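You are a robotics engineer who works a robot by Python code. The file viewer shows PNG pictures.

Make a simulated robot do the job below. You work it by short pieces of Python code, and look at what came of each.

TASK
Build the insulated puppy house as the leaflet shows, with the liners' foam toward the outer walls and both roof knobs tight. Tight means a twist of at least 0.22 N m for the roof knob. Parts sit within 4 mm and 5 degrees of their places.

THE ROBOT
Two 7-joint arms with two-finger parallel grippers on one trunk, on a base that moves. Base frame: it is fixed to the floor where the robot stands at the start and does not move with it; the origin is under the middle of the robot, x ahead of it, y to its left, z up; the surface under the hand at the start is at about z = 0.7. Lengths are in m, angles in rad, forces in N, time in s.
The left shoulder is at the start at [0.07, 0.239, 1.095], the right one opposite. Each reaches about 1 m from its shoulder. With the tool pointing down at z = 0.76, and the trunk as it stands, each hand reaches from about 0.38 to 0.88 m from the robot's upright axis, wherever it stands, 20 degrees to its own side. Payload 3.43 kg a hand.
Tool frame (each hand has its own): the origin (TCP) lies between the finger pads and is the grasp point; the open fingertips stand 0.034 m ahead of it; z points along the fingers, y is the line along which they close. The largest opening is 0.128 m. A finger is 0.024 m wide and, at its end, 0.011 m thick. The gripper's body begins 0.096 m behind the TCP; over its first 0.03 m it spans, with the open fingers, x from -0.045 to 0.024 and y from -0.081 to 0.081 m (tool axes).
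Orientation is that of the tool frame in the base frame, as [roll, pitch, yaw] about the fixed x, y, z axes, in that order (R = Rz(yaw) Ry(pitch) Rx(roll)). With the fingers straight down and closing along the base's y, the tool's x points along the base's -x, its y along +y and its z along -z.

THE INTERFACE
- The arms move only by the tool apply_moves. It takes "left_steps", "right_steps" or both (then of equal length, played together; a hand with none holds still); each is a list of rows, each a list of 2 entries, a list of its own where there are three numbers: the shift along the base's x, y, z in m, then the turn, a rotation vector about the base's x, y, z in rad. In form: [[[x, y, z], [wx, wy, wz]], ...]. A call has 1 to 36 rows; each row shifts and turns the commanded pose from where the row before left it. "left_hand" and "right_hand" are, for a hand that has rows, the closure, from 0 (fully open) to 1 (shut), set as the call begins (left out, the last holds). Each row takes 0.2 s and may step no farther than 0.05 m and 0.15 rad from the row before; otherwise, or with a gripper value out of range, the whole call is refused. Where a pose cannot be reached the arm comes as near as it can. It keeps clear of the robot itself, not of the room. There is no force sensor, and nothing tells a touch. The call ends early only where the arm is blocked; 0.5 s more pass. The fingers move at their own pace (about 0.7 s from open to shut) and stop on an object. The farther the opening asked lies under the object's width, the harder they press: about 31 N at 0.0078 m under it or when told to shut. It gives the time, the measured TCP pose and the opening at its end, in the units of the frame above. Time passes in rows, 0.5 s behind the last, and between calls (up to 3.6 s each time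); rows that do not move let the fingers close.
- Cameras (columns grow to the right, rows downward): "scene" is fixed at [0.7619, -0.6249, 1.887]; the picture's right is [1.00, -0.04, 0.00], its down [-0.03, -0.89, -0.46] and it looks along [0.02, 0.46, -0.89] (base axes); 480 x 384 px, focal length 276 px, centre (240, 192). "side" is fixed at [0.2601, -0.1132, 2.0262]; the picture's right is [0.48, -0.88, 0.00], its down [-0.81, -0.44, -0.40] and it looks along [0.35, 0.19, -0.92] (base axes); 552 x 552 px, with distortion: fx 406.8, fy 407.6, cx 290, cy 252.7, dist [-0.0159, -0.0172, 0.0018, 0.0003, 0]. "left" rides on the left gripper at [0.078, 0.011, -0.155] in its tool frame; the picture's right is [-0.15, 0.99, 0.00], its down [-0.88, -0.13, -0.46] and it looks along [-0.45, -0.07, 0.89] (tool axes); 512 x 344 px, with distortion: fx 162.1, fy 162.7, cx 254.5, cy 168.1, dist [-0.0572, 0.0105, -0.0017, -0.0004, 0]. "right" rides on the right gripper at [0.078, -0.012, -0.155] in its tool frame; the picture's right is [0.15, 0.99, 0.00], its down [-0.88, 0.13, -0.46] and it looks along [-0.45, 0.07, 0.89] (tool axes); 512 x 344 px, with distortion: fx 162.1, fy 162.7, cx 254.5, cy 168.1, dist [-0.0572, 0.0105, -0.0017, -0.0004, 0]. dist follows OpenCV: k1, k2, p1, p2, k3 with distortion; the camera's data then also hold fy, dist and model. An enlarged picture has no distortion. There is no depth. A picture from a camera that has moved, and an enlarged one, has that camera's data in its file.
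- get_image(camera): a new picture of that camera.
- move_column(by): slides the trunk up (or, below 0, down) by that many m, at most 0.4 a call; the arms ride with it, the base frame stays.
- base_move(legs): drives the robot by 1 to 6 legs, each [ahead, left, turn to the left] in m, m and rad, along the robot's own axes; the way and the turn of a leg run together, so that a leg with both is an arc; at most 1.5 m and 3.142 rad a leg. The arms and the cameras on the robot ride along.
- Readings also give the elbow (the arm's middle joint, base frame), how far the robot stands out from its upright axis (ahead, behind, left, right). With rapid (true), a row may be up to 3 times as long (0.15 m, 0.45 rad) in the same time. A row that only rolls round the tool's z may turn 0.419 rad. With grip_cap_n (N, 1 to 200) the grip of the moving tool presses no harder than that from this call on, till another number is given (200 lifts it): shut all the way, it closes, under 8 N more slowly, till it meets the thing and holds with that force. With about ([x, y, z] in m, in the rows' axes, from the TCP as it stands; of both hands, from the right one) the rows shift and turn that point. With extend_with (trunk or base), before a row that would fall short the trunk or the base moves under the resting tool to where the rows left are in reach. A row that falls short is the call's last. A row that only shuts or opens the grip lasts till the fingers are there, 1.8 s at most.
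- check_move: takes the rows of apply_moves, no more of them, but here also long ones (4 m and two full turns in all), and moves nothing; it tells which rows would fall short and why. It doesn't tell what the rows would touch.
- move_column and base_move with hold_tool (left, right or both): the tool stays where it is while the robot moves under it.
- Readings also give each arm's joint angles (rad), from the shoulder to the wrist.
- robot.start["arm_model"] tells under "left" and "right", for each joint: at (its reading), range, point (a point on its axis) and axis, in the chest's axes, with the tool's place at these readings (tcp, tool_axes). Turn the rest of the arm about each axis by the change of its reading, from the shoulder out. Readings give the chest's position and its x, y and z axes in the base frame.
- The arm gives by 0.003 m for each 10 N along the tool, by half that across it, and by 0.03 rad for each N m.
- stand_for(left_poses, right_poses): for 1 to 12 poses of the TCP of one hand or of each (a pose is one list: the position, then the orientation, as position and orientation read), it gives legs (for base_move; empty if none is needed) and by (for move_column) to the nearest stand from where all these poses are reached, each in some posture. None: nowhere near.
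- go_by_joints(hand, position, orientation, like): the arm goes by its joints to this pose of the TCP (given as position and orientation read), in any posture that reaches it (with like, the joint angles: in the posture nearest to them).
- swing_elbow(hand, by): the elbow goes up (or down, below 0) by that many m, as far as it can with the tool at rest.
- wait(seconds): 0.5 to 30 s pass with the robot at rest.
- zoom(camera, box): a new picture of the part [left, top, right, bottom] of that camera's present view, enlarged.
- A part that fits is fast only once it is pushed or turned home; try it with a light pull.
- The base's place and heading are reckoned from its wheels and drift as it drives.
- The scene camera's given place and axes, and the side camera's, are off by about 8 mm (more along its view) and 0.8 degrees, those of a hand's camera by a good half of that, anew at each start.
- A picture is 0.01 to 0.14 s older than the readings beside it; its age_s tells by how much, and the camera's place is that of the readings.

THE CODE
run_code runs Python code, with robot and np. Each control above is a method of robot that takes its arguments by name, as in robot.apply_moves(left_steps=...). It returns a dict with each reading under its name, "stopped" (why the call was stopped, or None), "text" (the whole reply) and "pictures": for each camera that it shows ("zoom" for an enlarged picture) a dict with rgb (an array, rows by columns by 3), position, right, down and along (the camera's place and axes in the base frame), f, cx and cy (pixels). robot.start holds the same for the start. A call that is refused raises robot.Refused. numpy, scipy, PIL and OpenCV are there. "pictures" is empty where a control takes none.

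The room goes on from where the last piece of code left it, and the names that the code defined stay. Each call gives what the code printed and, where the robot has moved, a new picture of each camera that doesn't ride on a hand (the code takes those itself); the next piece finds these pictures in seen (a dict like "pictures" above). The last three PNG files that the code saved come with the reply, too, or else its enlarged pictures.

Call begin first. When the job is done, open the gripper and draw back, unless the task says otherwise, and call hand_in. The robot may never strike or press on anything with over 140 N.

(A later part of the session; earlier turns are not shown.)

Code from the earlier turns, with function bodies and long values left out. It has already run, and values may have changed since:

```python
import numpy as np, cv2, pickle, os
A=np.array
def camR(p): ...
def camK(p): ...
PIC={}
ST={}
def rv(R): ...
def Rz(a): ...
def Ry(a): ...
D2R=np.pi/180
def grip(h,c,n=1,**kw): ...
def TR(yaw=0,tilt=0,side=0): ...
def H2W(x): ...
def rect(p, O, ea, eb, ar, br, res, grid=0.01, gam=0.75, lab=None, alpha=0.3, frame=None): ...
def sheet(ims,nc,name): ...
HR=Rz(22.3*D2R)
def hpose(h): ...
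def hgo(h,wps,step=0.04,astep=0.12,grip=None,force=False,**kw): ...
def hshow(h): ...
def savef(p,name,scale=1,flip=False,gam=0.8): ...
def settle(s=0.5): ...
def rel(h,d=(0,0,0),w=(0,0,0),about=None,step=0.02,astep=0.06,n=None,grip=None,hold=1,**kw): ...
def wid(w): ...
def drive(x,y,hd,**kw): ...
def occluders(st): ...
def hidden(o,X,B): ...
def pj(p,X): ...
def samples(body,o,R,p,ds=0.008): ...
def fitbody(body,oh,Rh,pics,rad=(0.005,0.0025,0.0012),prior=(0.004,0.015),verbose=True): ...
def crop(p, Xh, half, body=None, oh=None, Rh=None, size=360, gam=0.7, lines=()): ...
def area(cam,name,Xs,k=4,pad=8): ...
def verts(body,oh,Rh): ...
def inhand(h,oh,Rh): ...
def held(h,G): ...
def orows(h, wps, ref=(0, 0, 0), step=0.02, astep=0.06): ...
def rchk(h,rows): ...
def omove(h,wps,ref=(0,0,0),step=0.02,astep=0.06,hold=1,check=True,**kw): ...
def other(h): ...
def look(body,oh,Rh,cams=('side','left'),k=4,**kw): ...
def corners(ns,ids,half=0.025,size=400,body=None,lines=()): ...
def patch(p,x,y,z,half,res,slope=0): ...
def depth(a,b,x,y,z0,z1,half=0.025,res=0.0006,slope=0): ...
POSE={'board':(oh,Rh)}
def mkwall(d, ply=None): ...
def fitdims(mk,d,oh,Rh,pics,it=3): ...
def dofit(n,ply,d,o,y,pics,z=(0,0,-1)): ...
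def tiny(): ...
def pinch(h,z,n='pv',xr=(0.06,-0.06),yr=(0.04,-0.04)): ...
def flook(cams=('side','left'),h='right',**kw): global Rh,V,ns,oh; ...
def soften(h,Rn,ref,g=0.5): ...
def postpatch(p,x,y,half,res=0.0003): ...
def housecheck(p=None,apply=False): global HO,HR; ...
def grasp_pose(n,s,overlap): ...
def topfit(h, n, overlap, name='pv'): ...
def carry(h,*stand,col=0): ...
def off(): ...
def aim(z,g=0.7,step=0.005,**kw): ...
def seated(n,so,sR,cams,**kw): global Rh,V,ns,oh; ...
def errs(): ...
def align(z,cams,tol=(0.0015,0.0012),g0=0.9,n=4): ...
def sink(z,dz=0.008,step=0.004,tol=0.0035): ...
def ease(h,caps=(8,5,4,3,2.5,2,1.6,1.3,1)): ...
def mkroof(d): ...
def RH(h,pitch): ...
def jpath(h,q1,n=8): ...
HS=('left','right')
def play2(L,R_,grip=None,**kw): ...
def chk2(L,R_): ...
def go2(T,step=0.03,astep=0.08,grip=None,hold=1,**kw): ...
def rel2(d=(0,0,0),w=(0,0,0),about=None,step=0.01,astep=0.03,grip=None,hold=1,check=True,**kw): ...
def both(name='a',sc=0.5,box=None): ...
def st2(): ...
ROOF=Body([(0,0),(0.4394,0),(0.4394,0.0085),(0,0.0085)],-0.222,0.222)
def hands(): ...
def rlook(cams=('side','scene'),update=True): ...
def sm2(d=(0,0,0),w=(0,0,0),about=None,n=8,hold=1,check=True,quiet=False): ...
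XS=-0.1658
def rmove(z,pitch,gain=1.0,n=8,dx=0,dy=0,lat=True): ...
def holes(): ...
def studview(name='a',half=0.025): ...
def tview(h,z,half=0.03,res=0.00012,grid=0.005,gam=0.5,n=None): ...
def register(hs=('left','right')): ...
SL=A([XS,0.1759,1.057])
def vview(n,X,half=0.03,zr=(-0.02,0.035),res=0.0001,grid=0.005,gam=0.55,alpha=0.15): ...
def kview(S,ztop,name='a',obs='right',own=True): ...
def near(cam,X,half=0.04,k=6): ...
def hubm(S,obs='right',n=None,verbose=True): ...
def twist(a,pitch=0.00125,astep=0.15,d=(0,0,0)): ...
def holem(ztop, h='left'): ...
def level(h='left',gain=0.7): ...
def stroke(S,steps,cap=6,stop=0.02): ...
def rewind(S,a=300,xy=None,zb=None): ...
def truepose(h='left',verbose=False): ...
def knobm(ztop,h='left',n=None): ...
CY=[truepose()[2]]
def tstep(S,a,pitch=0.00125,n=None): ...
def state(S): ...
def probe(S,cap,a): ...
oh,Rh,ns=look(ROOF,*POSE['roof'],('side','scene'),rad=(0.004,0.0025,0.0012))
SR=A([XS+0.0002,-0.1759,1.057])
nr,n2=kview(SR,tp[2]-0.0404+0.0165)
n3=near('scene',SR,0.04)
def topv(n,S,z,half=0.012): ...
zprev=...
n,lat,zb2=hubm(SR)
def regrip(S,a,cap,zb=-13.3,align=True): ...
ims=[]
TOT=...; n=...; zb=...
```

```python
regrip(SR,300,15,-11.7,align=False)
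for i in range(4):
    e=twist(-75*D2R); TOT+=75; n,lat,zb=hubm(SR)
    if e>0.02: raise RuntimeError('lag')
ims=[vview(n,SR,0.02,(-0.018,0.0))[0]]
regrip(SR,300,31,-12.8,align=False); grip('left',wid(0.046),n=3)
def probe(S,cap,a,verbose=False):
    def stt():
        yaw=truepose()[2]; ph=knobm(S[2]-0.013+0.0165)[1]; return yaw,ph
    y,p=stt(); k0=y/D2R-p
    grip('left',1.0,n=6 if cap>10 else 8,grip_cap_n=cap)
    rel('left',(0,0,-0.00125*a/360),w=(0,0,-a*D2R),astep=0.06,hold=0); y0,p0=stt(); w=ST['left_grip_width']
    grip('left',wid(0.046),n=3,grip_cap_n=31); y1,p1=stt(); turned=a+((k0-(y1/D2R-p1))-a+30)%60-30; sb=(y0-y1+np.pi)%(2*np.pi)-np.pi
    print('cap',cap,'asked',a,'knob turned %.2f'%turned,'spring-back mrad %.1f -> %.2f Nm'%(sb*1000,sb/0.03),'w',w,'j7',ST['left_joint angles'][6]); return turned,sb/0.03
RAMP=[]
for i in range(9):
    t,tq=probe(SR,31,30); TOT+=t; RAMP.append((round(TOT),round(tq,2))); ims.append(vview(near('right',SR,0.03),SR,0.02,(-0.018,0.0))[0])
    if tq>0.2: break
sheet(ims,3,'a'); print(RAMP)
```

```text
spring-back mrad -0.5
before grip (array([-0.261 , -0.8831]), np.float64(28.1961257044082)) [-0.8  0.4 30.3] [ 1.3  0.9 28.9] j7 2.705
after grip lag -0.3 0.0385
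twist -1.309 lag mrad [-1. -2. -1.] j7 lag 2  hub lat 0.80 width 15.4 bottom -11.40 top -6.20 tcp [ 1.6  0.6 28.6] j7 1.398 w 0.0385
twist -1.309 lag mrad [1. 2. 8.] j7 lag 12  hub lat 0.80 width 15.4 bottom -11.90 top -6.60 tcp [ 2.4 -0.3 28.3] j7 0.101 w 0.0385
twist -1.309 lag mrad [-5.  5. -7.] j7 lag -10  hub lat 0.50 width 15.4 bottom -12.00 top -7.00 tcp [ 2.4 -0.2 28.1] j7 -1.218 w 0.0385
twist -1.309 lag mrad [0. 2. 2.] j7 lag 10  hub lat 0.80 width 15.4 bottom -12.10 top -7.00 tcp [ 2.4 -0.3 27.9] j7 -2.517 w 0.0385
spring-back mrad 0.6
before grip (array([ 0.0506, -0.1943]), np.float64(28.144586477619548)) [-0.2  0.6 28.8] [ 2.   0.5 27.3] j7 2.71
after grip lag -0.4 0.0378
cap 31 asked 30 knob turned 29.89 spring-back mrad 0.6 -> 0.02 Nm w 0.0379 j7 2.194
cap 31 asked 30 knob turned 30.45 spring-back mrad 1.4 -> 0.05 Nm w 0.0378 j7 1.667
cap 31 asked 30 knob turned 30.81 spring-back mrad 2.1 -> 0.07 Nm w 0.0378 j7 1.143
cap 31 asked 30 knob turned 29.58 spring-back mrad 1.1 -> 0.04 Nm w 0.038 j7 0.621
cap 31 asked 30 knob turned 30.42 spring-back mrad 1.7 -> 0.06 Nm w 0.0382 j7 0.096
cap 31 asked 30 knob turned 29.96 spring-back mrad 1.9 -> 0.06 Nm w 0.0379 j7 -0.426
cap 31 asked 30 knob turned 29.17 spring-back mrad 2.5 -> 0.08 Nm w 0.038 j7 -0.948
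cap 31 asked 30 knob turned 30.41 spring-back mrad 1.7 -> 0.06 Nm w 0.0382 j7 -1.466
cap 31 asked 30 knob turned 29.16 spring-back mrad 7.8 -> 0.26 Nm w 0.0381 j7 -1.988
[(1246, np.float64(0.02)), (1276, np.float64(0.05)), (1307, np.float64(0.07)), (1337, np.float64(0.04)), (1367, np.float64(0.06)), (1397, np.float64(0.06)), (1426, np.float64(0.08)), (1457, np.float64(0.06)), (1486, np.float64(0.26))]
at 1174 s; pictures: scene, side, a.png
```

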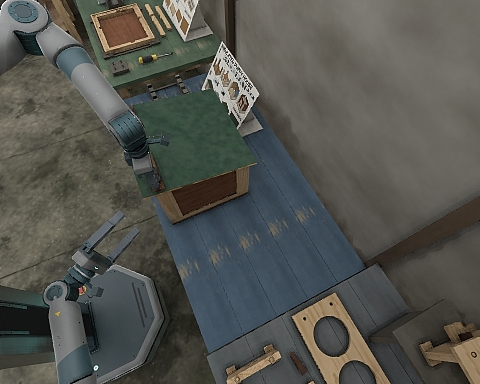

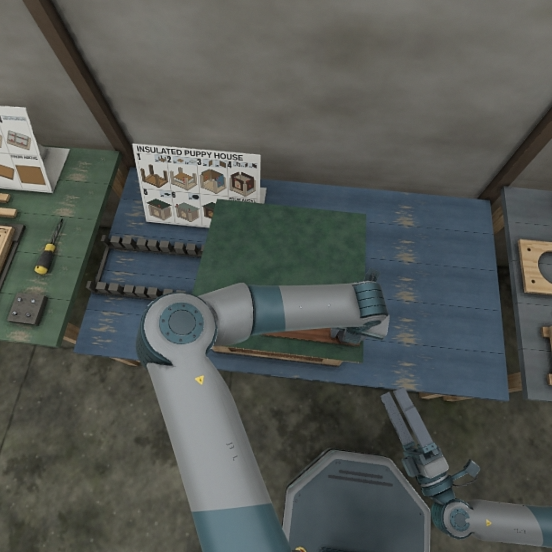

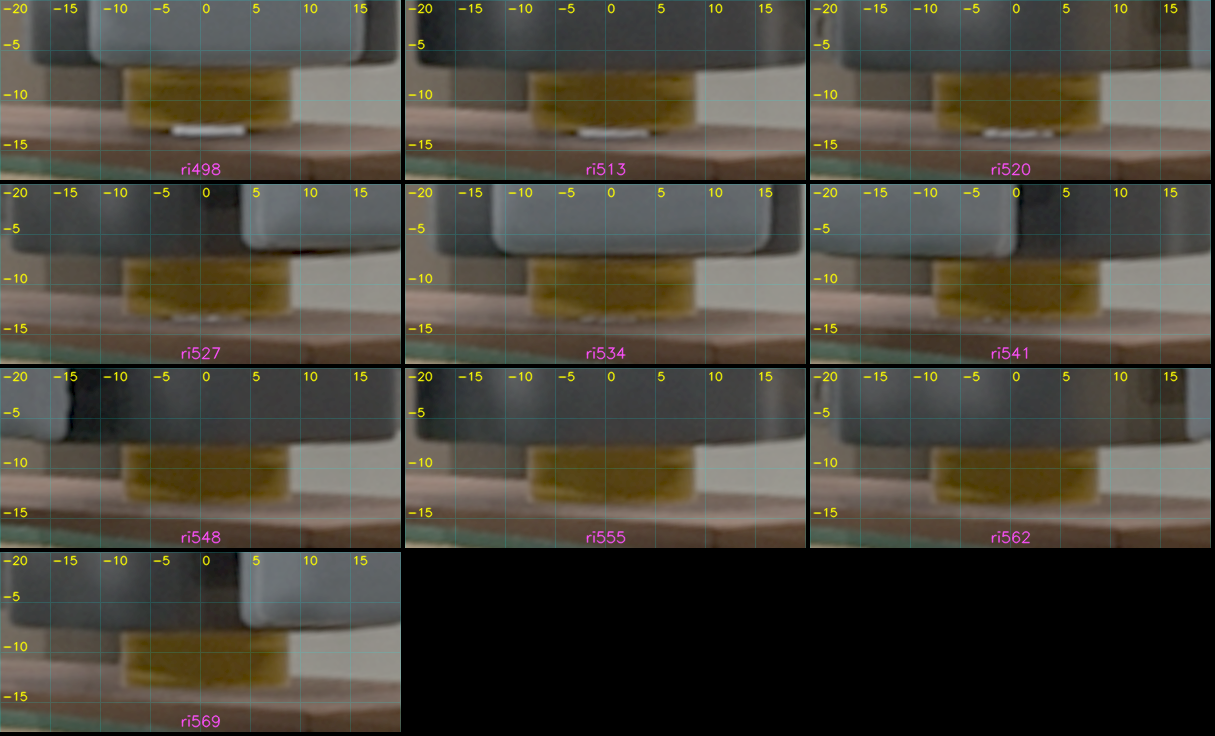

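```python
for i in range(5):
    t,tq=probe(SR,31,6); TOT+=t; RAMP.append((round(TOT),round(float(tq),2)))
    if tq>0.47: break
print(RAMP[-7:]); tiny()
```

```text
cap 31 asked 6 knob turned 5.42 spring-back mrad 10.9 -> 0.36 Nm w 0.0383 j7 -2.089
cap 31 asked 6 knob turned 5.65 spring-back mrad 11.2 -> 0.37 Nm w 0.0381 j7 -2.19
cap 31 asked 6 knob turned 5.40 spring-back mrad 12.7 -> 0.42 Nm w 0.038 j7 -2.299
cap 31 asked 6 knob turned 5.39 spring-back mrad 12.9 -> 0.43 Nm w 0.0379 j7 -2.4
cap 31 asked 6 knob turned 5.34 spring-back mrad 14.0 -> 0.47 Nm w 0.038 j7 -2.506
[(1457, np.float64(0.06)), (1486, np.float64(0.26)), (1491, 0.36), (1497, 0.37), (1502, 0.42), (1508, 0.43), (1513, 0.47)]
at 1191 s; pictures: scene, side, t.png
```

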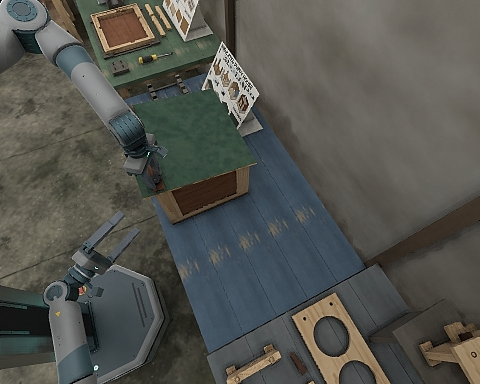

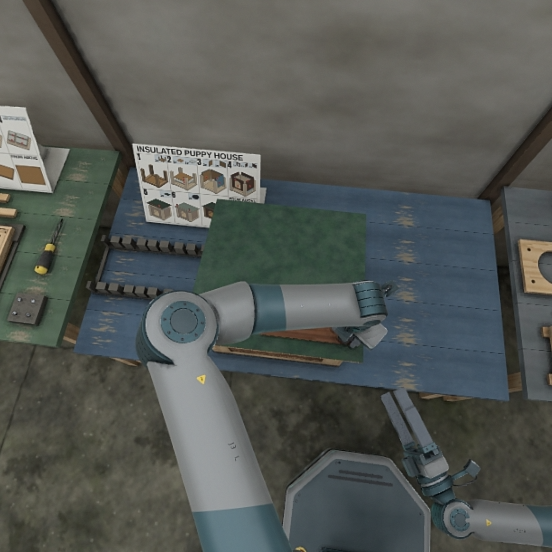

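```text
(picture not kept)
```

```python
probe(SR,8,6)
grip('left',wid(0.056),n=2); rel('left',(0,0,0.07),step=0.015); OBSP=None
p,R=hpose('left'); hgo('left',[(p,TR(-120,0)),(p+A([0,0,0.01]),TR(-30,0))],astep=0.14)
hgo('right',[((-0.38,-0.55,1.08),Rz(0.1)@RH('right',0))])
hgo('left',[((XS,0.1759,1.16),TR(0,0)),((XS,0.1759,1.115),TR(0,0))],step=0.035); settle(); hshow('left')
tp,tR,yaw=truepose(verbose=True); print(((tp-SL)*1000).round(1))
c,ph,rs,n=knobm(1.057-0.0135+0.0165); print(c,ph,rs,'abs',(yaw/D2R-ph)%60,'was',(-154.2)%60)
sheet([tview('left',hpose('left')[0][2]-1.060,0.04,0.00016,n=n)[0]],1,'a')
```

```text
cap 8 asked 6 knob turned 0.27 spring-back mrad 2.0 -> 0.07 Nm w 0.0384 j7 -2.606
left H [-0.1662  0.1757  1.1188] z [-0.003   0.0006 -1.    ] y [0.0024 1.     0.0006] w 0.0558 q [ 1.82  1.21 -2.16  1.65  1.64 -1.21  0.41] elb [-0.47   0.274  1.473]
fit [('le606', 235, 180, 0.3)] d mm [ 3.8 -0.3 -5.4] mrad [ -7.  -26.4  -4.8] sd [0.1 0.2 0.6 3.5 4.3 0.6]
[-2.1 -1.4 65. ]
[-3.4004  0.3018] -25.119401991752202 0.12503981356953506 abs 25.19480963703078 was 25.80000000000001
at 1210 s; pictures: scene, side, a.png
```

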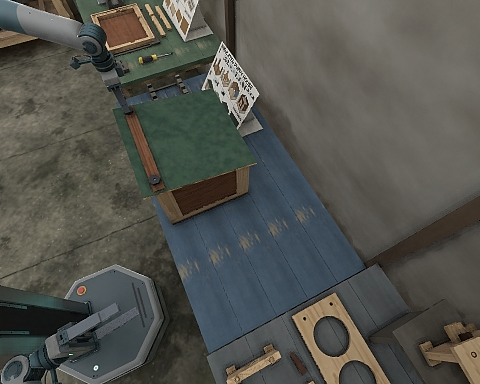

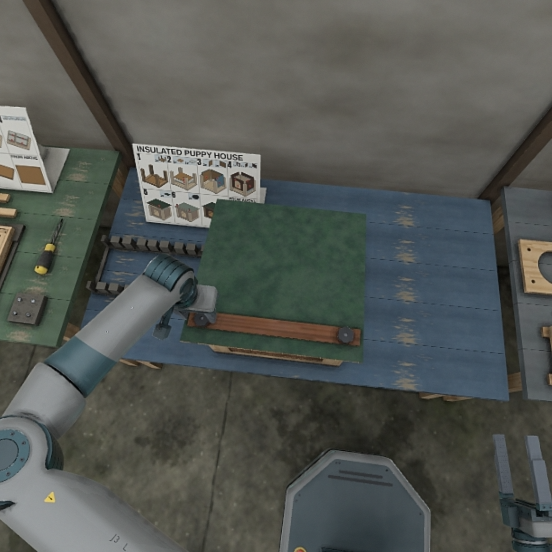

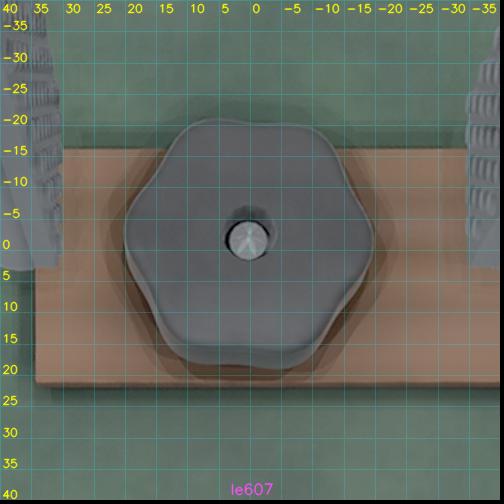

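```python
def probe2(S,cap,a):
    def stt():
        yaw=truepose()[2]; ph=knobm(S[2]-0.013+0.0165)[1]; return yaw,ph,ST['left_joint angles'][6]
    y,p,j=stt(); k0=y/D2R-p
    grip('left',1.0,n=7,grip_cap_n=cap)
    rel('left',w=(0,0,-a*D2R),astep=0.06,hold=0); y0,p0,j0=stt(); w=ST['left_grip_width']
    grip('left',wid(0.046),n=3,grip_cap_n=31); y1,p1,j1=stt(); turned=a+((k0-(y1/D2R-p1))-a+30)%60-30; sb=(y0-y1+np.pi)%(2*np.pi)-np.pi
    print('cap',cap,'asked',a,'knob turned %.2f'%turned,'rel',np.round([p,p0,p1],2),'spring-back mrad %.1f (j7 %.0f) -> %.2f Nm'%(sb*1000,(j0-j1)*1000,sb/0.03),'w',w); return turned,sb/0.03
def settle_on(S):
    for z in (1.099,1.0850):
        c,ph,rs,n=knobm(1.060); p,R=hpose('left'); d=R@A([(c[0]+0.3)/1000,(c[1]+0.6)/1000,0])*0.8; d[2]=z-p[2]
        rel('left',d,w=level(gain=0.5)+A([0,0,-ph*D2R*(z>1.09)]),step=0.008); settle()
    c,ph,rs,n=knobm(1.060); print(c,ph,((truepose()[0]-S)*1000).round(1)); hshow('left'); return n
n=settle_on(SL)
c=knobm(1.060)[0]
if np.linalg.norm(c-[-0.3,-0.6])<1.6:
    probe2(SL,31,4)
sheet([tview('left',hpose('left')[0][2]-1.060,0.04,0.00016)[0]],1,'a')
```

```text
[ 0.8597 -0.8767] -0.19277654473665792 [-1.   0.2 30.4]
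left H [-0.163   0.1775  1.0835] z [-0.0007  0.0014 -1.    ] y [-0.4292  0.9032  0.0016] w 0.0558 q [ 1.74  1.19 -2.15  1.62  1.61 -1.15  0.86] elb [-0.462  0.27   1.456]
cap 31 asked 4 knob turned 3.79 rel [-0.17 -0.25 -0.74] spring-back mrad 11.3 (j7 12) -> 0.38 Nm w 0.038
at 1218 s; pictures: scene, side, a.png
```

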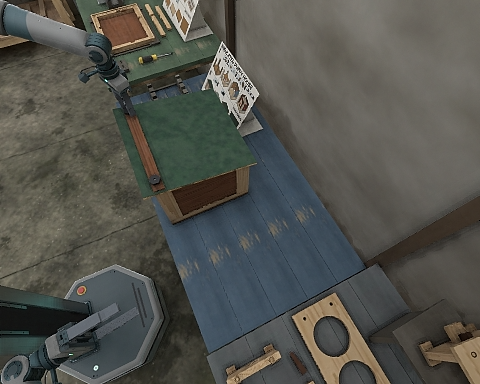

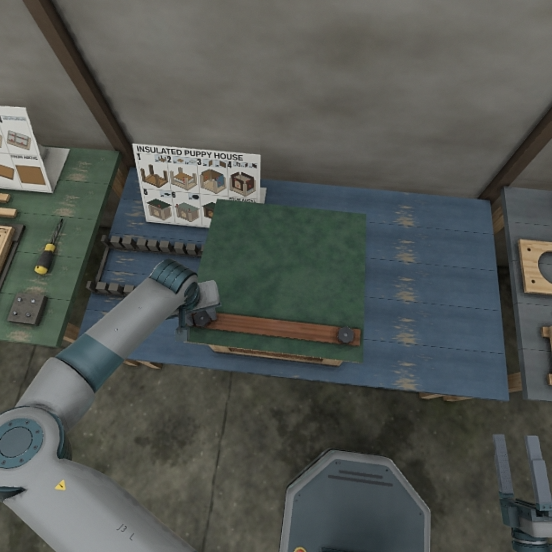

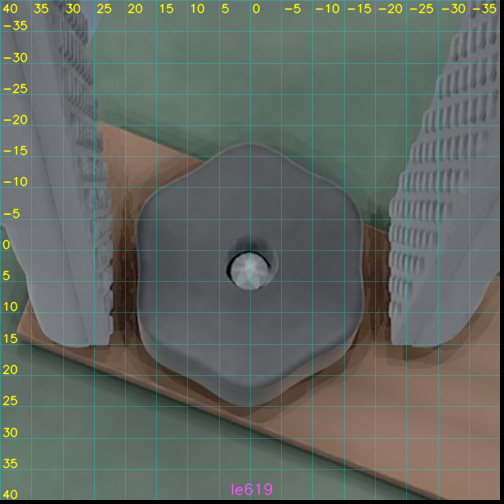

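```python
c,ph,rs,n=knobm(1.060); p,R=hpose('left'); print(c)
rel('left',R@A([(c[0]+0.3)/1000,(c[1]+0.6)/1000,0])*0.6)
probe2(SL,31,7)
grip('left',wid(0.056),n=2); rel('left',(0,0,0.07),step=0.015)
hgo('left',[((XS+0.002,-0.1755,1.16),TR(0,0)),((XS+0.002,-0.1755,1.115),TR(0,0))],step=0.035); settle()
n=settle_on(SR); c=knobm(1.060)[0]
if np.linalg.norm(c-[-0.3,-0.6])<1.8:
    probe2(SR,31,3)
sheet([tview('left',hpose('left')[0][2]-1.060,0.04,0.00016)[0]],1,'a')
```

```text
[ 1.6677 -0.0125]
cap 31 asked 7 knob turned 6.44 rel [-0.9  -0.76 -1.22] spring-back mrad 10.7 (j7 13) -> 0.36 Nm w 0.0381
[-0.1625 -1.0507] -0.03596805125644752 [ 0.1  2.8 32.1]
left H [-0.1616 -0.1745  1.0849] z [-0.003   0.0007 -1.    ] y [0.0374 0.9993 0.0006] w 0.0562 q [ 1.67  0.62 -2.07  1.89  1.51 -1.13  1.24] elb [-0.283  0.106  1.468]
cap 31 asked 3 knob turned 2.95 rel [ 0.04 -0.19 -0.24] spring-back mrad 15.4 (j7 14) -> 0.51 Nm w 0.0379
at 1236 s; pictures: scene, side, a.png
```

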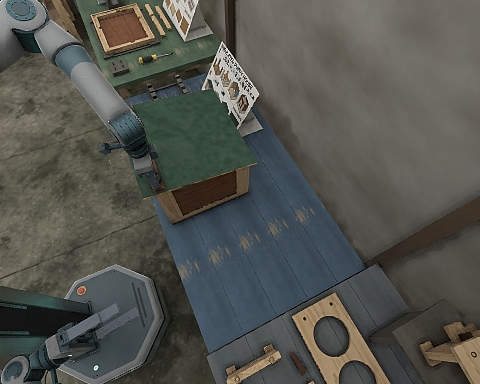

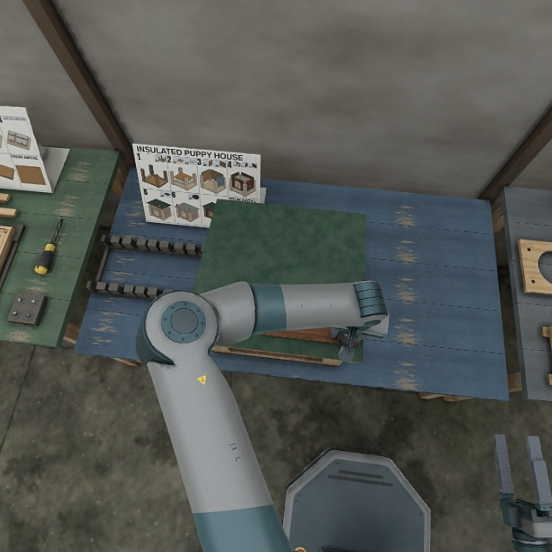

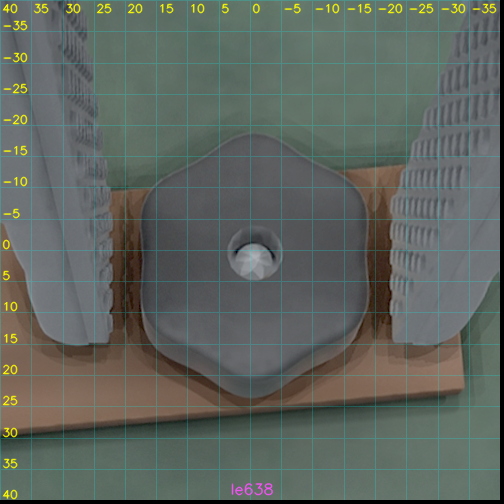

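```python
grip('left',wid(0.056),n=2); rel('left',(0,0,0.07),step=0.015)
hgo('left',[((XS+0.002,0.1765,1.16),TR(-45,0)),((XS+0.002,0.1765,1.115),TR(-45,0))],step=0.035); settle()
n=settle_on(SL); c=knobm(1.060)[0]
if np.linalg.norm(c-[-0.3,-0.6])<1.8:
    for i in range(2):
        t,tq=probe2(SL,31,6)
        if tq>0.48: break
sheet([tview('left',hpose('left')[0][2]-1.060,0.04,0.00016)[0]],1,'a')
```

```text
[-0.4581 -0.2858] -0.47072739296475263 [ 0.   0.3 31.5]
left H [-0.1642  0.1768  1.0862] z [ 0.0068 -0.0002 -1.    ] y [0.7023 0.7119 0.0046] w 0.0562 q [ 1.74  1.19 -2.14  1.62  1.61 -1.15 -0.36] elb [-0.463  0.271  1.456]
cap 31 asked 6 knob turned 5.65 rel [-0.42 -0.58 -1.01] spring-back mrad 10.2 (j7 11) -> 0.34 Nm w 0.0382
cap 31 asked 6 knob turned 5.72 rel [-1.09 -0.91 -1.23] spring-back mrad 10.9 (j7 14) -> 0.36 Nm w 0.0382
at 1254 s; pictures: scene, side, a.png
```

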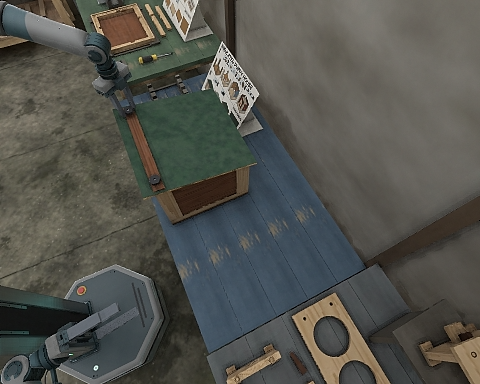

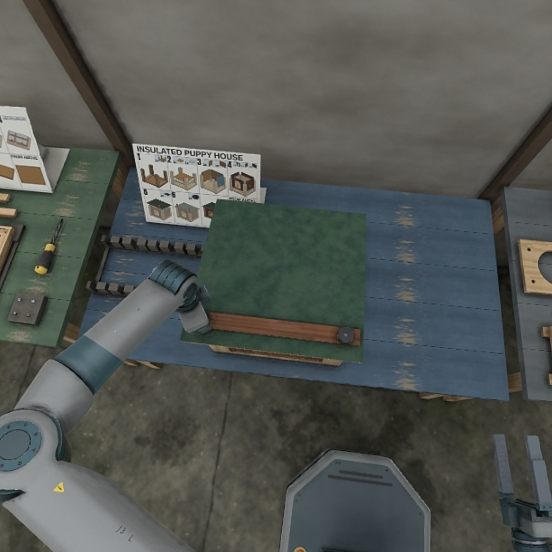

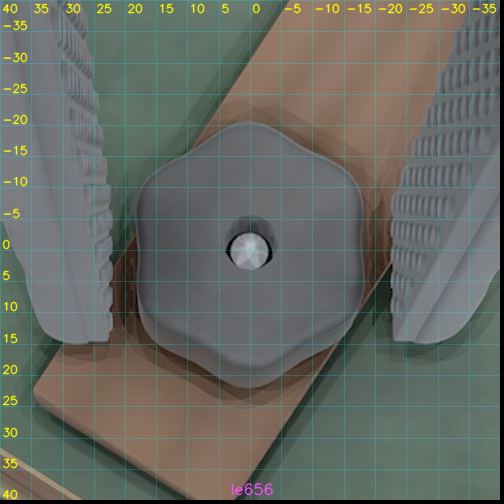

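```python
grip('left',wid(0.056),n=2); rel('left',(0,0,0.07),step=0.015)
hgo('left',[((-0.42,0.14,1.20),TR(0,0))],step=0.04); settle()
oh,Rh,ns=look(ROOF,*POSE['roof'],('side','scene'),rad=(0.005,0.0025,0.0012)); print(oh.round(4),rv(Rh).round(4)); holes()
o,R=oh,Rh
ims=[crop(n,o+R@A(v),0.04,ROOF,o,R,size=360) for n in ns for v in [(0.04,0.19,0.01),(0.04,-0.19,0.01),(0.43,0.21,0.01),(0.43,-0.21,0.01)]]
sheet(ims,4,'a')
```

```text
fit [('si657', 405, 334, 0.17), ('sc658', 404, 388, 0.23)] d mm [ 0.6  0.3 -0.1] mrad [-0.2 -0.1 -1.6] sd [0.1 0.1 0.2 0.6 0.6 0.3]
[-0.2256  0.0002  1.0368] [ 0.0004  0.1395 -0.0014]
  hole 1 [  1.3   0.1 -28.7]  hole -1 [  0.8   0.1 -28.8]  back over wall 0.0
at 1259 s; pictures: scene, side, a.png
```

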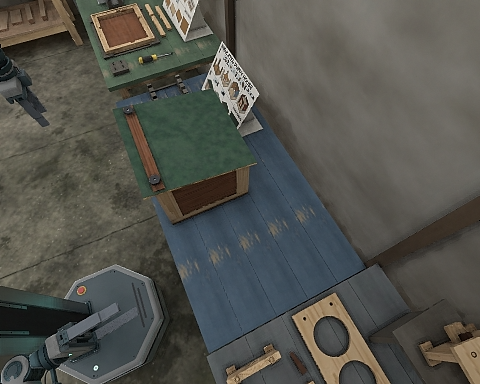

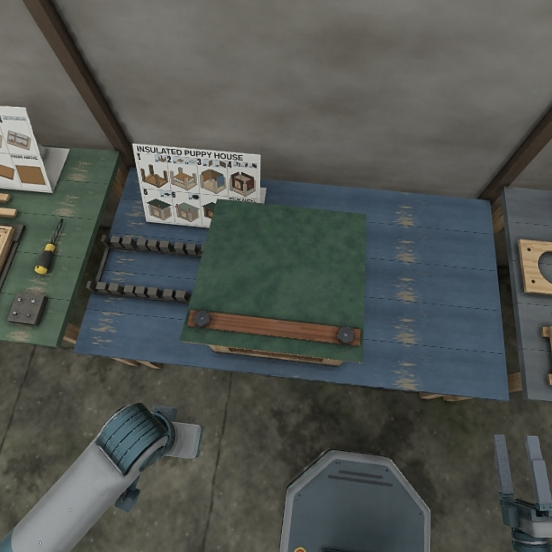

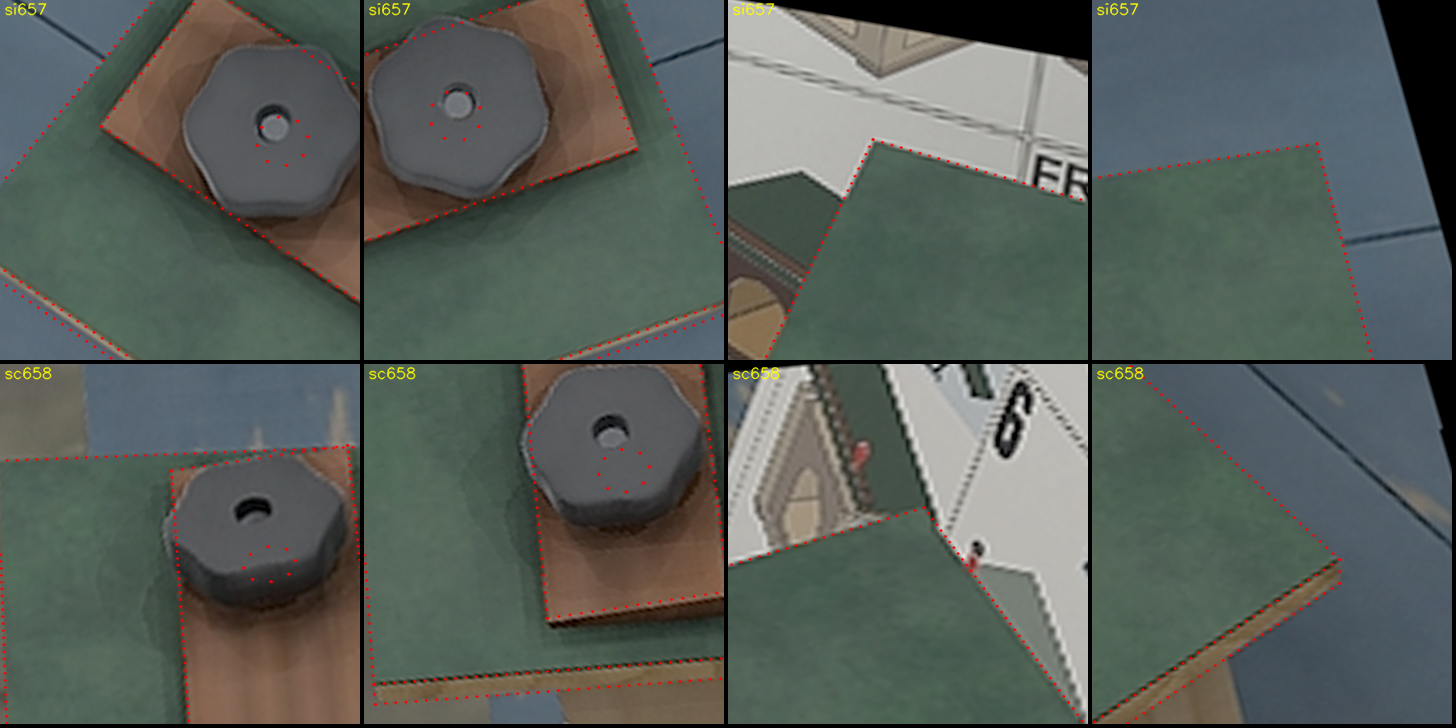

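```python
def shiftof(na,nb,X,half,z=None,res=0.0001,slope=0):
    ims=[]
    for n in(na,nb):
        p=PIC[n]; k=int(2*half/res); M=np.stack([HR@A([0,res,0]),HR@A([res,0,slope*res]),H2W([X[0]-half,X[1]-half,X[2]-slope*half])-A(p['position'])],1)
        g=cv2.warpPerspective(cv2.cvtColor(p['rgb'],cv2.COLOR_RGB2GRAY).astype(np.float32),camK(p)[0]@camR(p).T@M,(k,k),flags=cv2.WARP_INVERSE_MAP|cv2.INTER_CUBIC); ims.append(cv2.GaussianBlur(g,(0,0),2)-cv2.GaussianBlur(g,(0,0),20))
    m=25; c=cv2.matchTemplate(ims[1],ims[0][m:-m,m:-m],cv2.TM_CCOEFF_NORMED); i,j=np.unravel_index(c.argmax(),c.shape); i=np.clip(i,1,2*m-1); j=np.clip(j,1,2*m-1)
    di=0.5*(c[i-1,j]-c[i+1,j])/(c[i-1,j]-2*c[i,j]+c[i+1,j]); dj=0.5*(c[i,j-1]-c[i,j+1])/(c[i,j-1]-2*c[i,j]+c[i,j+1])
    return np.round([(i+di-m)*res*1000,(j+dj-m)*res*1000,c[i,j]],2)
PTS=dict(fl=(-0.2254,0.222,1.045),fr=(-0.2254,-0.222,1.045),bl=(0.2097,0.222,0.984),br=(0.2097,-0.222,0.984),footL=(-0.189,0.199,0.712),footR=(-0.189,-0.199,0.712))
def rshift(na,nb): print(na,nb,{k:shiftof(na,nb,X,0.016).tolist() for k,X in PTS.items()})
rshift('si234','si428'); rshift('si234',ns[0]); rshift('sc235',ns[1]); nA=ns
sheet([topv(ns[0],SL,1.057),topv(ns[0],SR,1.057),topv('S1',SL,1.057),topv('S1',SR,1.057)],2,'a')
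settle(30)
oh,Rh,ns=look(ROOF,oh,Rh,('side','scene'),rad=(0.0025,0.0012)); print(oh.round(4),rv(Rh).round(4)); holes(); rshift(nA[0],ns[0])
```

```text
si234 si428 {'fl': [0.43, -0.04, 0.95], 'fr': [0.28, 2.01, 0.86], 'bl': [0.1, -0.09, 0.96], 'br': [0.17, -0.13, 0.87], 'footL': [0.03, -0.11, 0.98], 'footR': [0.08, -0.09, 0.97]}
si234 si657 {'fl': [1.34, 0.22, 0.93], 'fr': [0.53, 0.45, 0.85], 'bl': [0.18, -0.37, 0.76], 'br': [0.48, -0.39, 0.84], 'footL': [0.02, -0.01, 0.98], 'footR': [-0.15, 0.14, 0.97]}
code168:7: RuntimeWarning: invalid value encountered in scalar divide
  di=0.5*(c[i-1,j]-c[i+1,j])/(c[i-1,j]-2*c[i,j]+c[i+1,j]); dj=0.5*(c[i,j-1]-c[i,j+1])/(c[i,j-1]-2*c[i,j]+c[i,j+1])
sc235 sc658 {'fl': [1.44, 0.12, 0.9], 'fr': [1.29, 0.19, 0.89], 'bl': [0.07, 0.05, 0.88], 'br': [1.16, -0.59, 0.86], 'footL': [1.11, -1.89, 0.81], 'footR': [nan, nan, 1.0]}
fit [('si659', 405, 333, 0.17), ('sc660', 404, 388, 0.21)] d mm [-0. -0.  0.] mrad [0. 0. 0.] sd [0.1 0.1 0.2 0.6 0.6 0.3]
[-0.2256  0.0002  1.0368] [ 0.0005  0.1396 -0.0014]
  hole 1 [  1.2   0.1 -28.7]  hole -1 [  0.8   0.1 -28.8]  back over wall 0.0
si657 si659 {'fl': [0.0, 0.01, 0.98], 'fr': [-0.01, 0.01, 0.95], 'bl': [0.0, 0.0, 1.0], 'br': [-0.05, 0.03, 0.86], 'footL': [0.0, -0.01, 0.99], 'footR': [-0.01, -0.01, 0.99]}
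at 1289 s; pictures: scene, side, a.png
```

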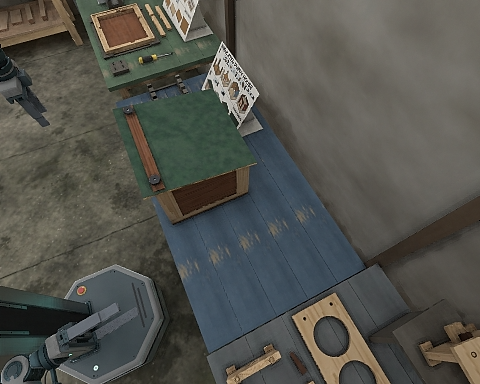

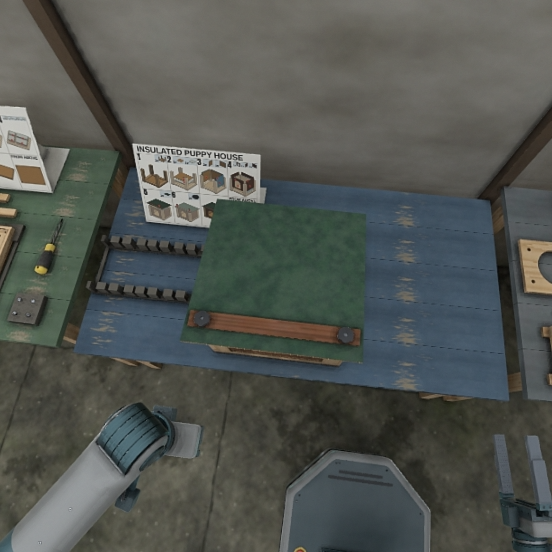

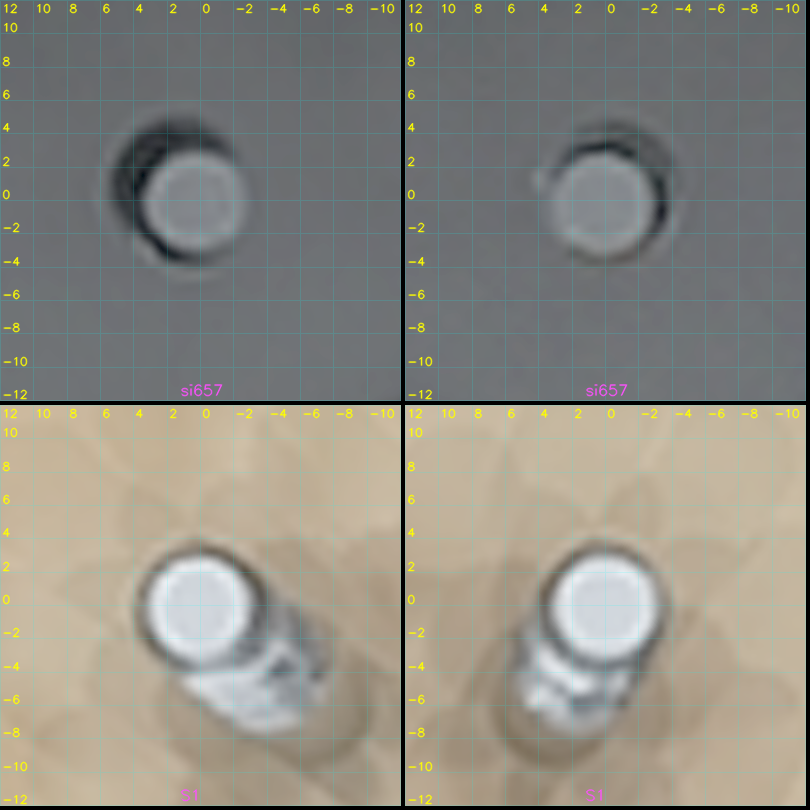

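```python
POSE['roof']=(oh,Rh)
hgo('left',[((XS+0.002,0.1765,1.16),TR(-30,0)),((XS+0.002,0.1765,1.115),TR(-30,0))],step=0.035); settle()
n=settle_on(SL); c=knobm(1.060)[0]
if np.linalg.norm(c-[-0.3,-0.6])<1.8:
    for i in range(4):
        t,tq=probe2(SL,31,8)
        if tq>0.46: break
        c,ph,rs,n=knobm(1.060); p,R=hpose('left')
        if np.linalg.norm(c-[-0.3,-0.6])>1.0: rel('left',R@A([(c[0]+0.3)/1000,(c[1]+0.6)/1000,0])*0.6)
grip('left',wid(0.056),n=2); rel('left',(0,0,0.07),step=0.015)
hgo('left',[((-0.38,0.10,1.18),TR(0,0))],step=0.04); settle()
oh,Rh,ns=look(ROOF,oh,Rh,('side','scene'),rad=(0.0025,0.0012)); print(oh.round(4),rv(Rh).round(4)); holes(); tiny()
```

```text
[-0.7255 -0.4441] 0.7086931655516728 [ 0.1  0.1 31. ]
left H [-0.164   0.1767  1.0858] z [-0.0002  0.0048 -1.    ] y [0.8132 0.582  0.0026] w 0.0562 q [ 1.7   1.2  -2.1   1.62  1.6  -1.17 -0.53] elb [-0.461  0.271  1.456]
cap 31 asked 8 knob turned 7.73 rel [0.85 0.98 0.45] spring-back mrad 11.6 (j7 12) -> 0.39 Nm w 0.0379
cap 31 asked 8 knob turned 7.38 rel [ 0.46  0.3  -0.02] spring-back mrad 13.9 (j7 12) -> 0.46 Nm w 0.0378
fit [('si679', 405, 336, 0.17), ('sc680', 404, 389, 0.22)] d mm [ 0.1  0.  -0.1] mrad [-0.  -0.  -0.1] sd [0.1 0.1 0.2 0.6 0.6 0.3]
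[-0.2255  0.0002  1.0367] [ 0.0004  0.1396 -0.0014]
  hole 1 [  1.3   0.1 -28.7]  hole -1 [  0.8   0.1 -28.9]  back over wall -0.0
at 1312 s; pictures: scene, side, t.png
```

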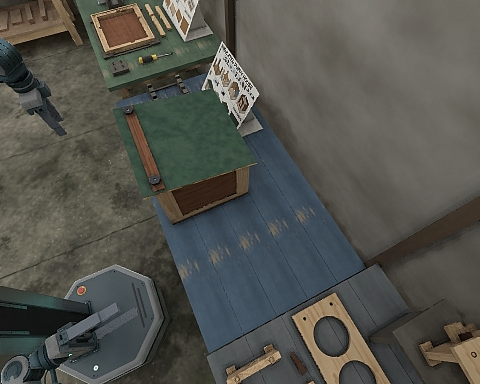

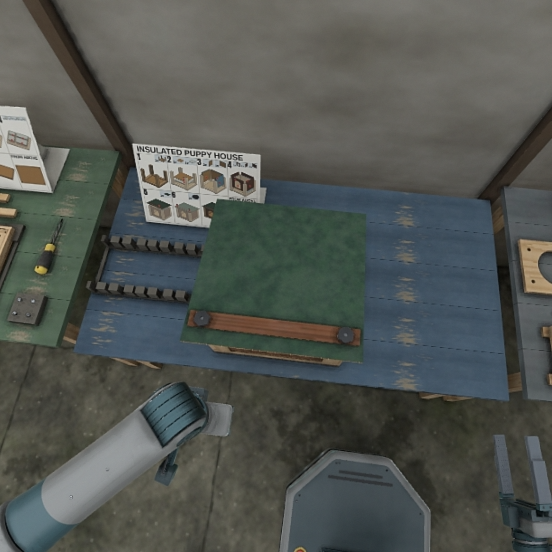

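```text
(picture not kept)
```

```python
POSE['roof']=(oh,Rh)
hgo('left',[((XS+0.002,-0.1755,1.16),TR(0,0)),((XS+0.002,-0.1755,1.115),TR(0,0))],step=0.035); settle()
n=settle_on(SR); c=knobm(1.060)[0]
if np.linalg.norm(c-[-0.3,-0.6])<1.8:
    t,tq=probe2(SR,31,3)
    if tq<0.4: probe2(SR,31,8)
grip('left',wid(0.056),n=2); rel('left',(0,0,0.07),step=0.015)
hgo('left',[((-0.42,-0.05,1.20),TR(0,0))],step=0.04,grip=wid(0.07)); settle()
oh,Rh,ns=look(ROOF,oh,Rh,('side','scene'),rad=(0.0025,0.0012)); print(oh.round(4),rv(Rh).round(4)); holes(); tiny()
```

```text
[-0.2296 -1.7039] -0.017193003132712784 [ 0.5  3.6 32. ]
left H [-0.1634 -0.1741  1.0851] z [-0.0029  0.0008 -1.    ] y [0.0853 0.9964 0.0006] w 0.0559 q [ 1.64  0.64 -2.02  1.89  1.49 -1.17  1.19] elb [-0.287  0.111  1.457]
cap 31 asked 3 knob turned 2.82 rel [-0.16 -0.13 -0.33] spring-back mrad 11.6 (j7 14) -> 0.39 Nm w 0.0379
cap 31 asked 8 knob turned 7.06 rel [-0.35 -0.55 -1.47] spring-back mrad 18.1 (j7 7) -> 0.60 Nm w 0.0379
NOT MOVED: left hand would fall short: row 1 (row 1: joint 4 at its end (1 is at the shoulder); short by 0.085 m and 0.087 rad; the last pose is in reach with the trunk moved by -0.25 m; with extend_with the robot looks for a place from which the rows are in reach)
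Traceback (most recent call last):
  File "code170", line 8, in <module>
    hgo('left',[((-0.42,-0.05,1.20),TR(0,0))],step=0.04,grip=wid(0.07)); settle()
    ~~~^^^^^^^^^^^^^^^^^^^^^^^^^^^^^^^^^^^^^^^^^^^^^^^^^^^^^^^^^^^^^^^^
RuntimeError: short
at 1328 s; pictures: scene, side, 6160_zoom.png, 6161_zoom.png, 6162_zoom.png
```

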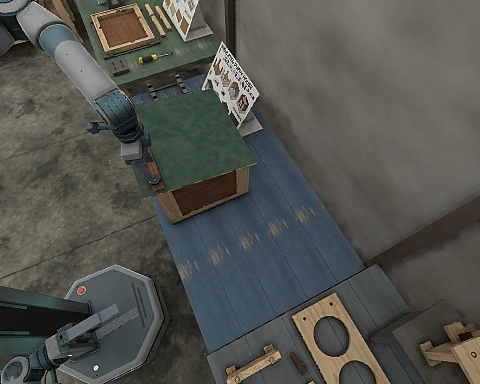

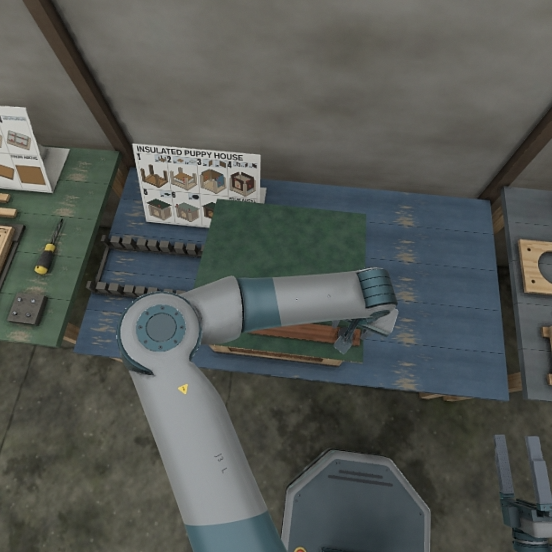

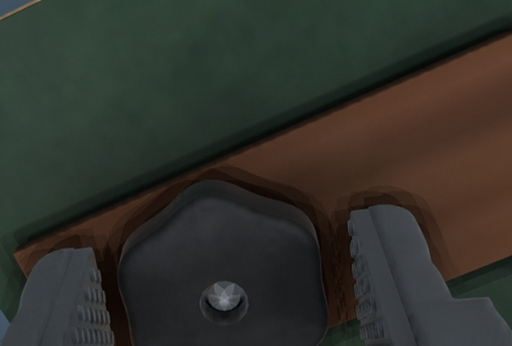

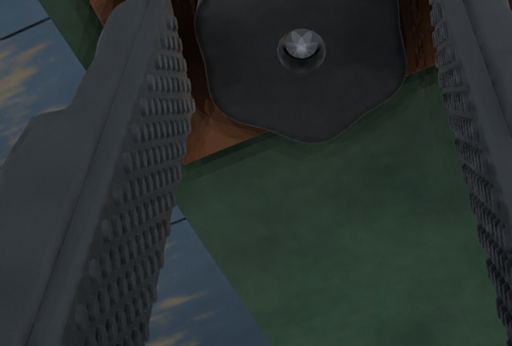

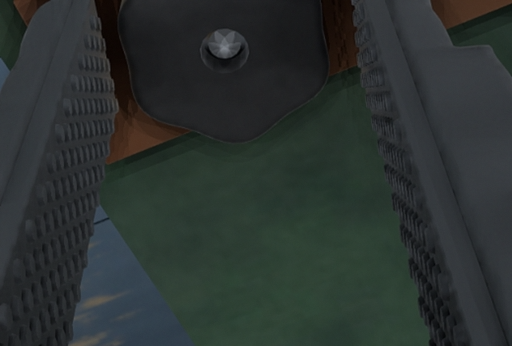

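```python
hgo('left',[((-0.22,-0.02,1.18),TR(0,0)),((-0.38,0.10,1.18),TR(0,0))],step=0.04,grip=0.0)
drive(-0.92,-0.30,0); settle()
for h in HS: hshow(h)
oh,Rh,ns=look(ROOF,oh,Rh,('side','scene'),rad=(0.0025,0.0012)); print(oh.round(4),rv(Rh).round(4)); holes()
S2=area('side','S2',[(sx*0.3,y,z) for sx in(1,-1) for y in (-0.75,0.65) for z in(0.7,1.06)],k=4); savef('S2','a',0.7)
H_=[(sx*0.24,sy*0.24,z) for sx in(1,-1) for sy in(1,-1) for z in(0.7,1.08)]
area('right','rf',H_,k=5); area('scene','C2',H_,k=5)
sheet([crop('rf',[-0.1,-0.05,0.89],0.3,size=800),crop('C2',[0,-0.05,0.89],0.34,size=800)],2,'b')
```

```text
base [-0.918 -0.297 -0.059] None
left H [-0.5803  0.1635  1.1817] z [ 0.003   0.0036 -1.    ] y [-0.0076  1.      0.0036] w 0.1279 q [ 1.93  1.66 -2.    2.42  1.49 -1.54  0.78] elb [-0.851  0.372  1.429]
right H [-0.5703 -0.4903  1.0816] z [0.9935 0.1135 0.0038] y [ 0.0034  0.0034 -1.    ] w 0.128 q [ 0.06  0.88 -1.52  2.34 -1.49 -1.41  0.12] elb [-0.831 -0.848  1.151]
fit [('si698', 405, 340, 0.18), ('sc699', 404, 390, 0.22)] d mm [ 0.   0.2 -0. ] mrad [ 0.  -0.1 -0.4] sd [0.1 0.1 0.2 0.6 0.6 0.3]
[-0.2255  0.0004  1.0367] [ 0.0005  0.1395 -0.0018]
  hole 1 [  1.4   0.3 -28.7]  hole -1 [  0.8   0.3 -28.9]  back over wall -0.0
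at 1334 s; pictures: scene, side, a.png, b.png
```

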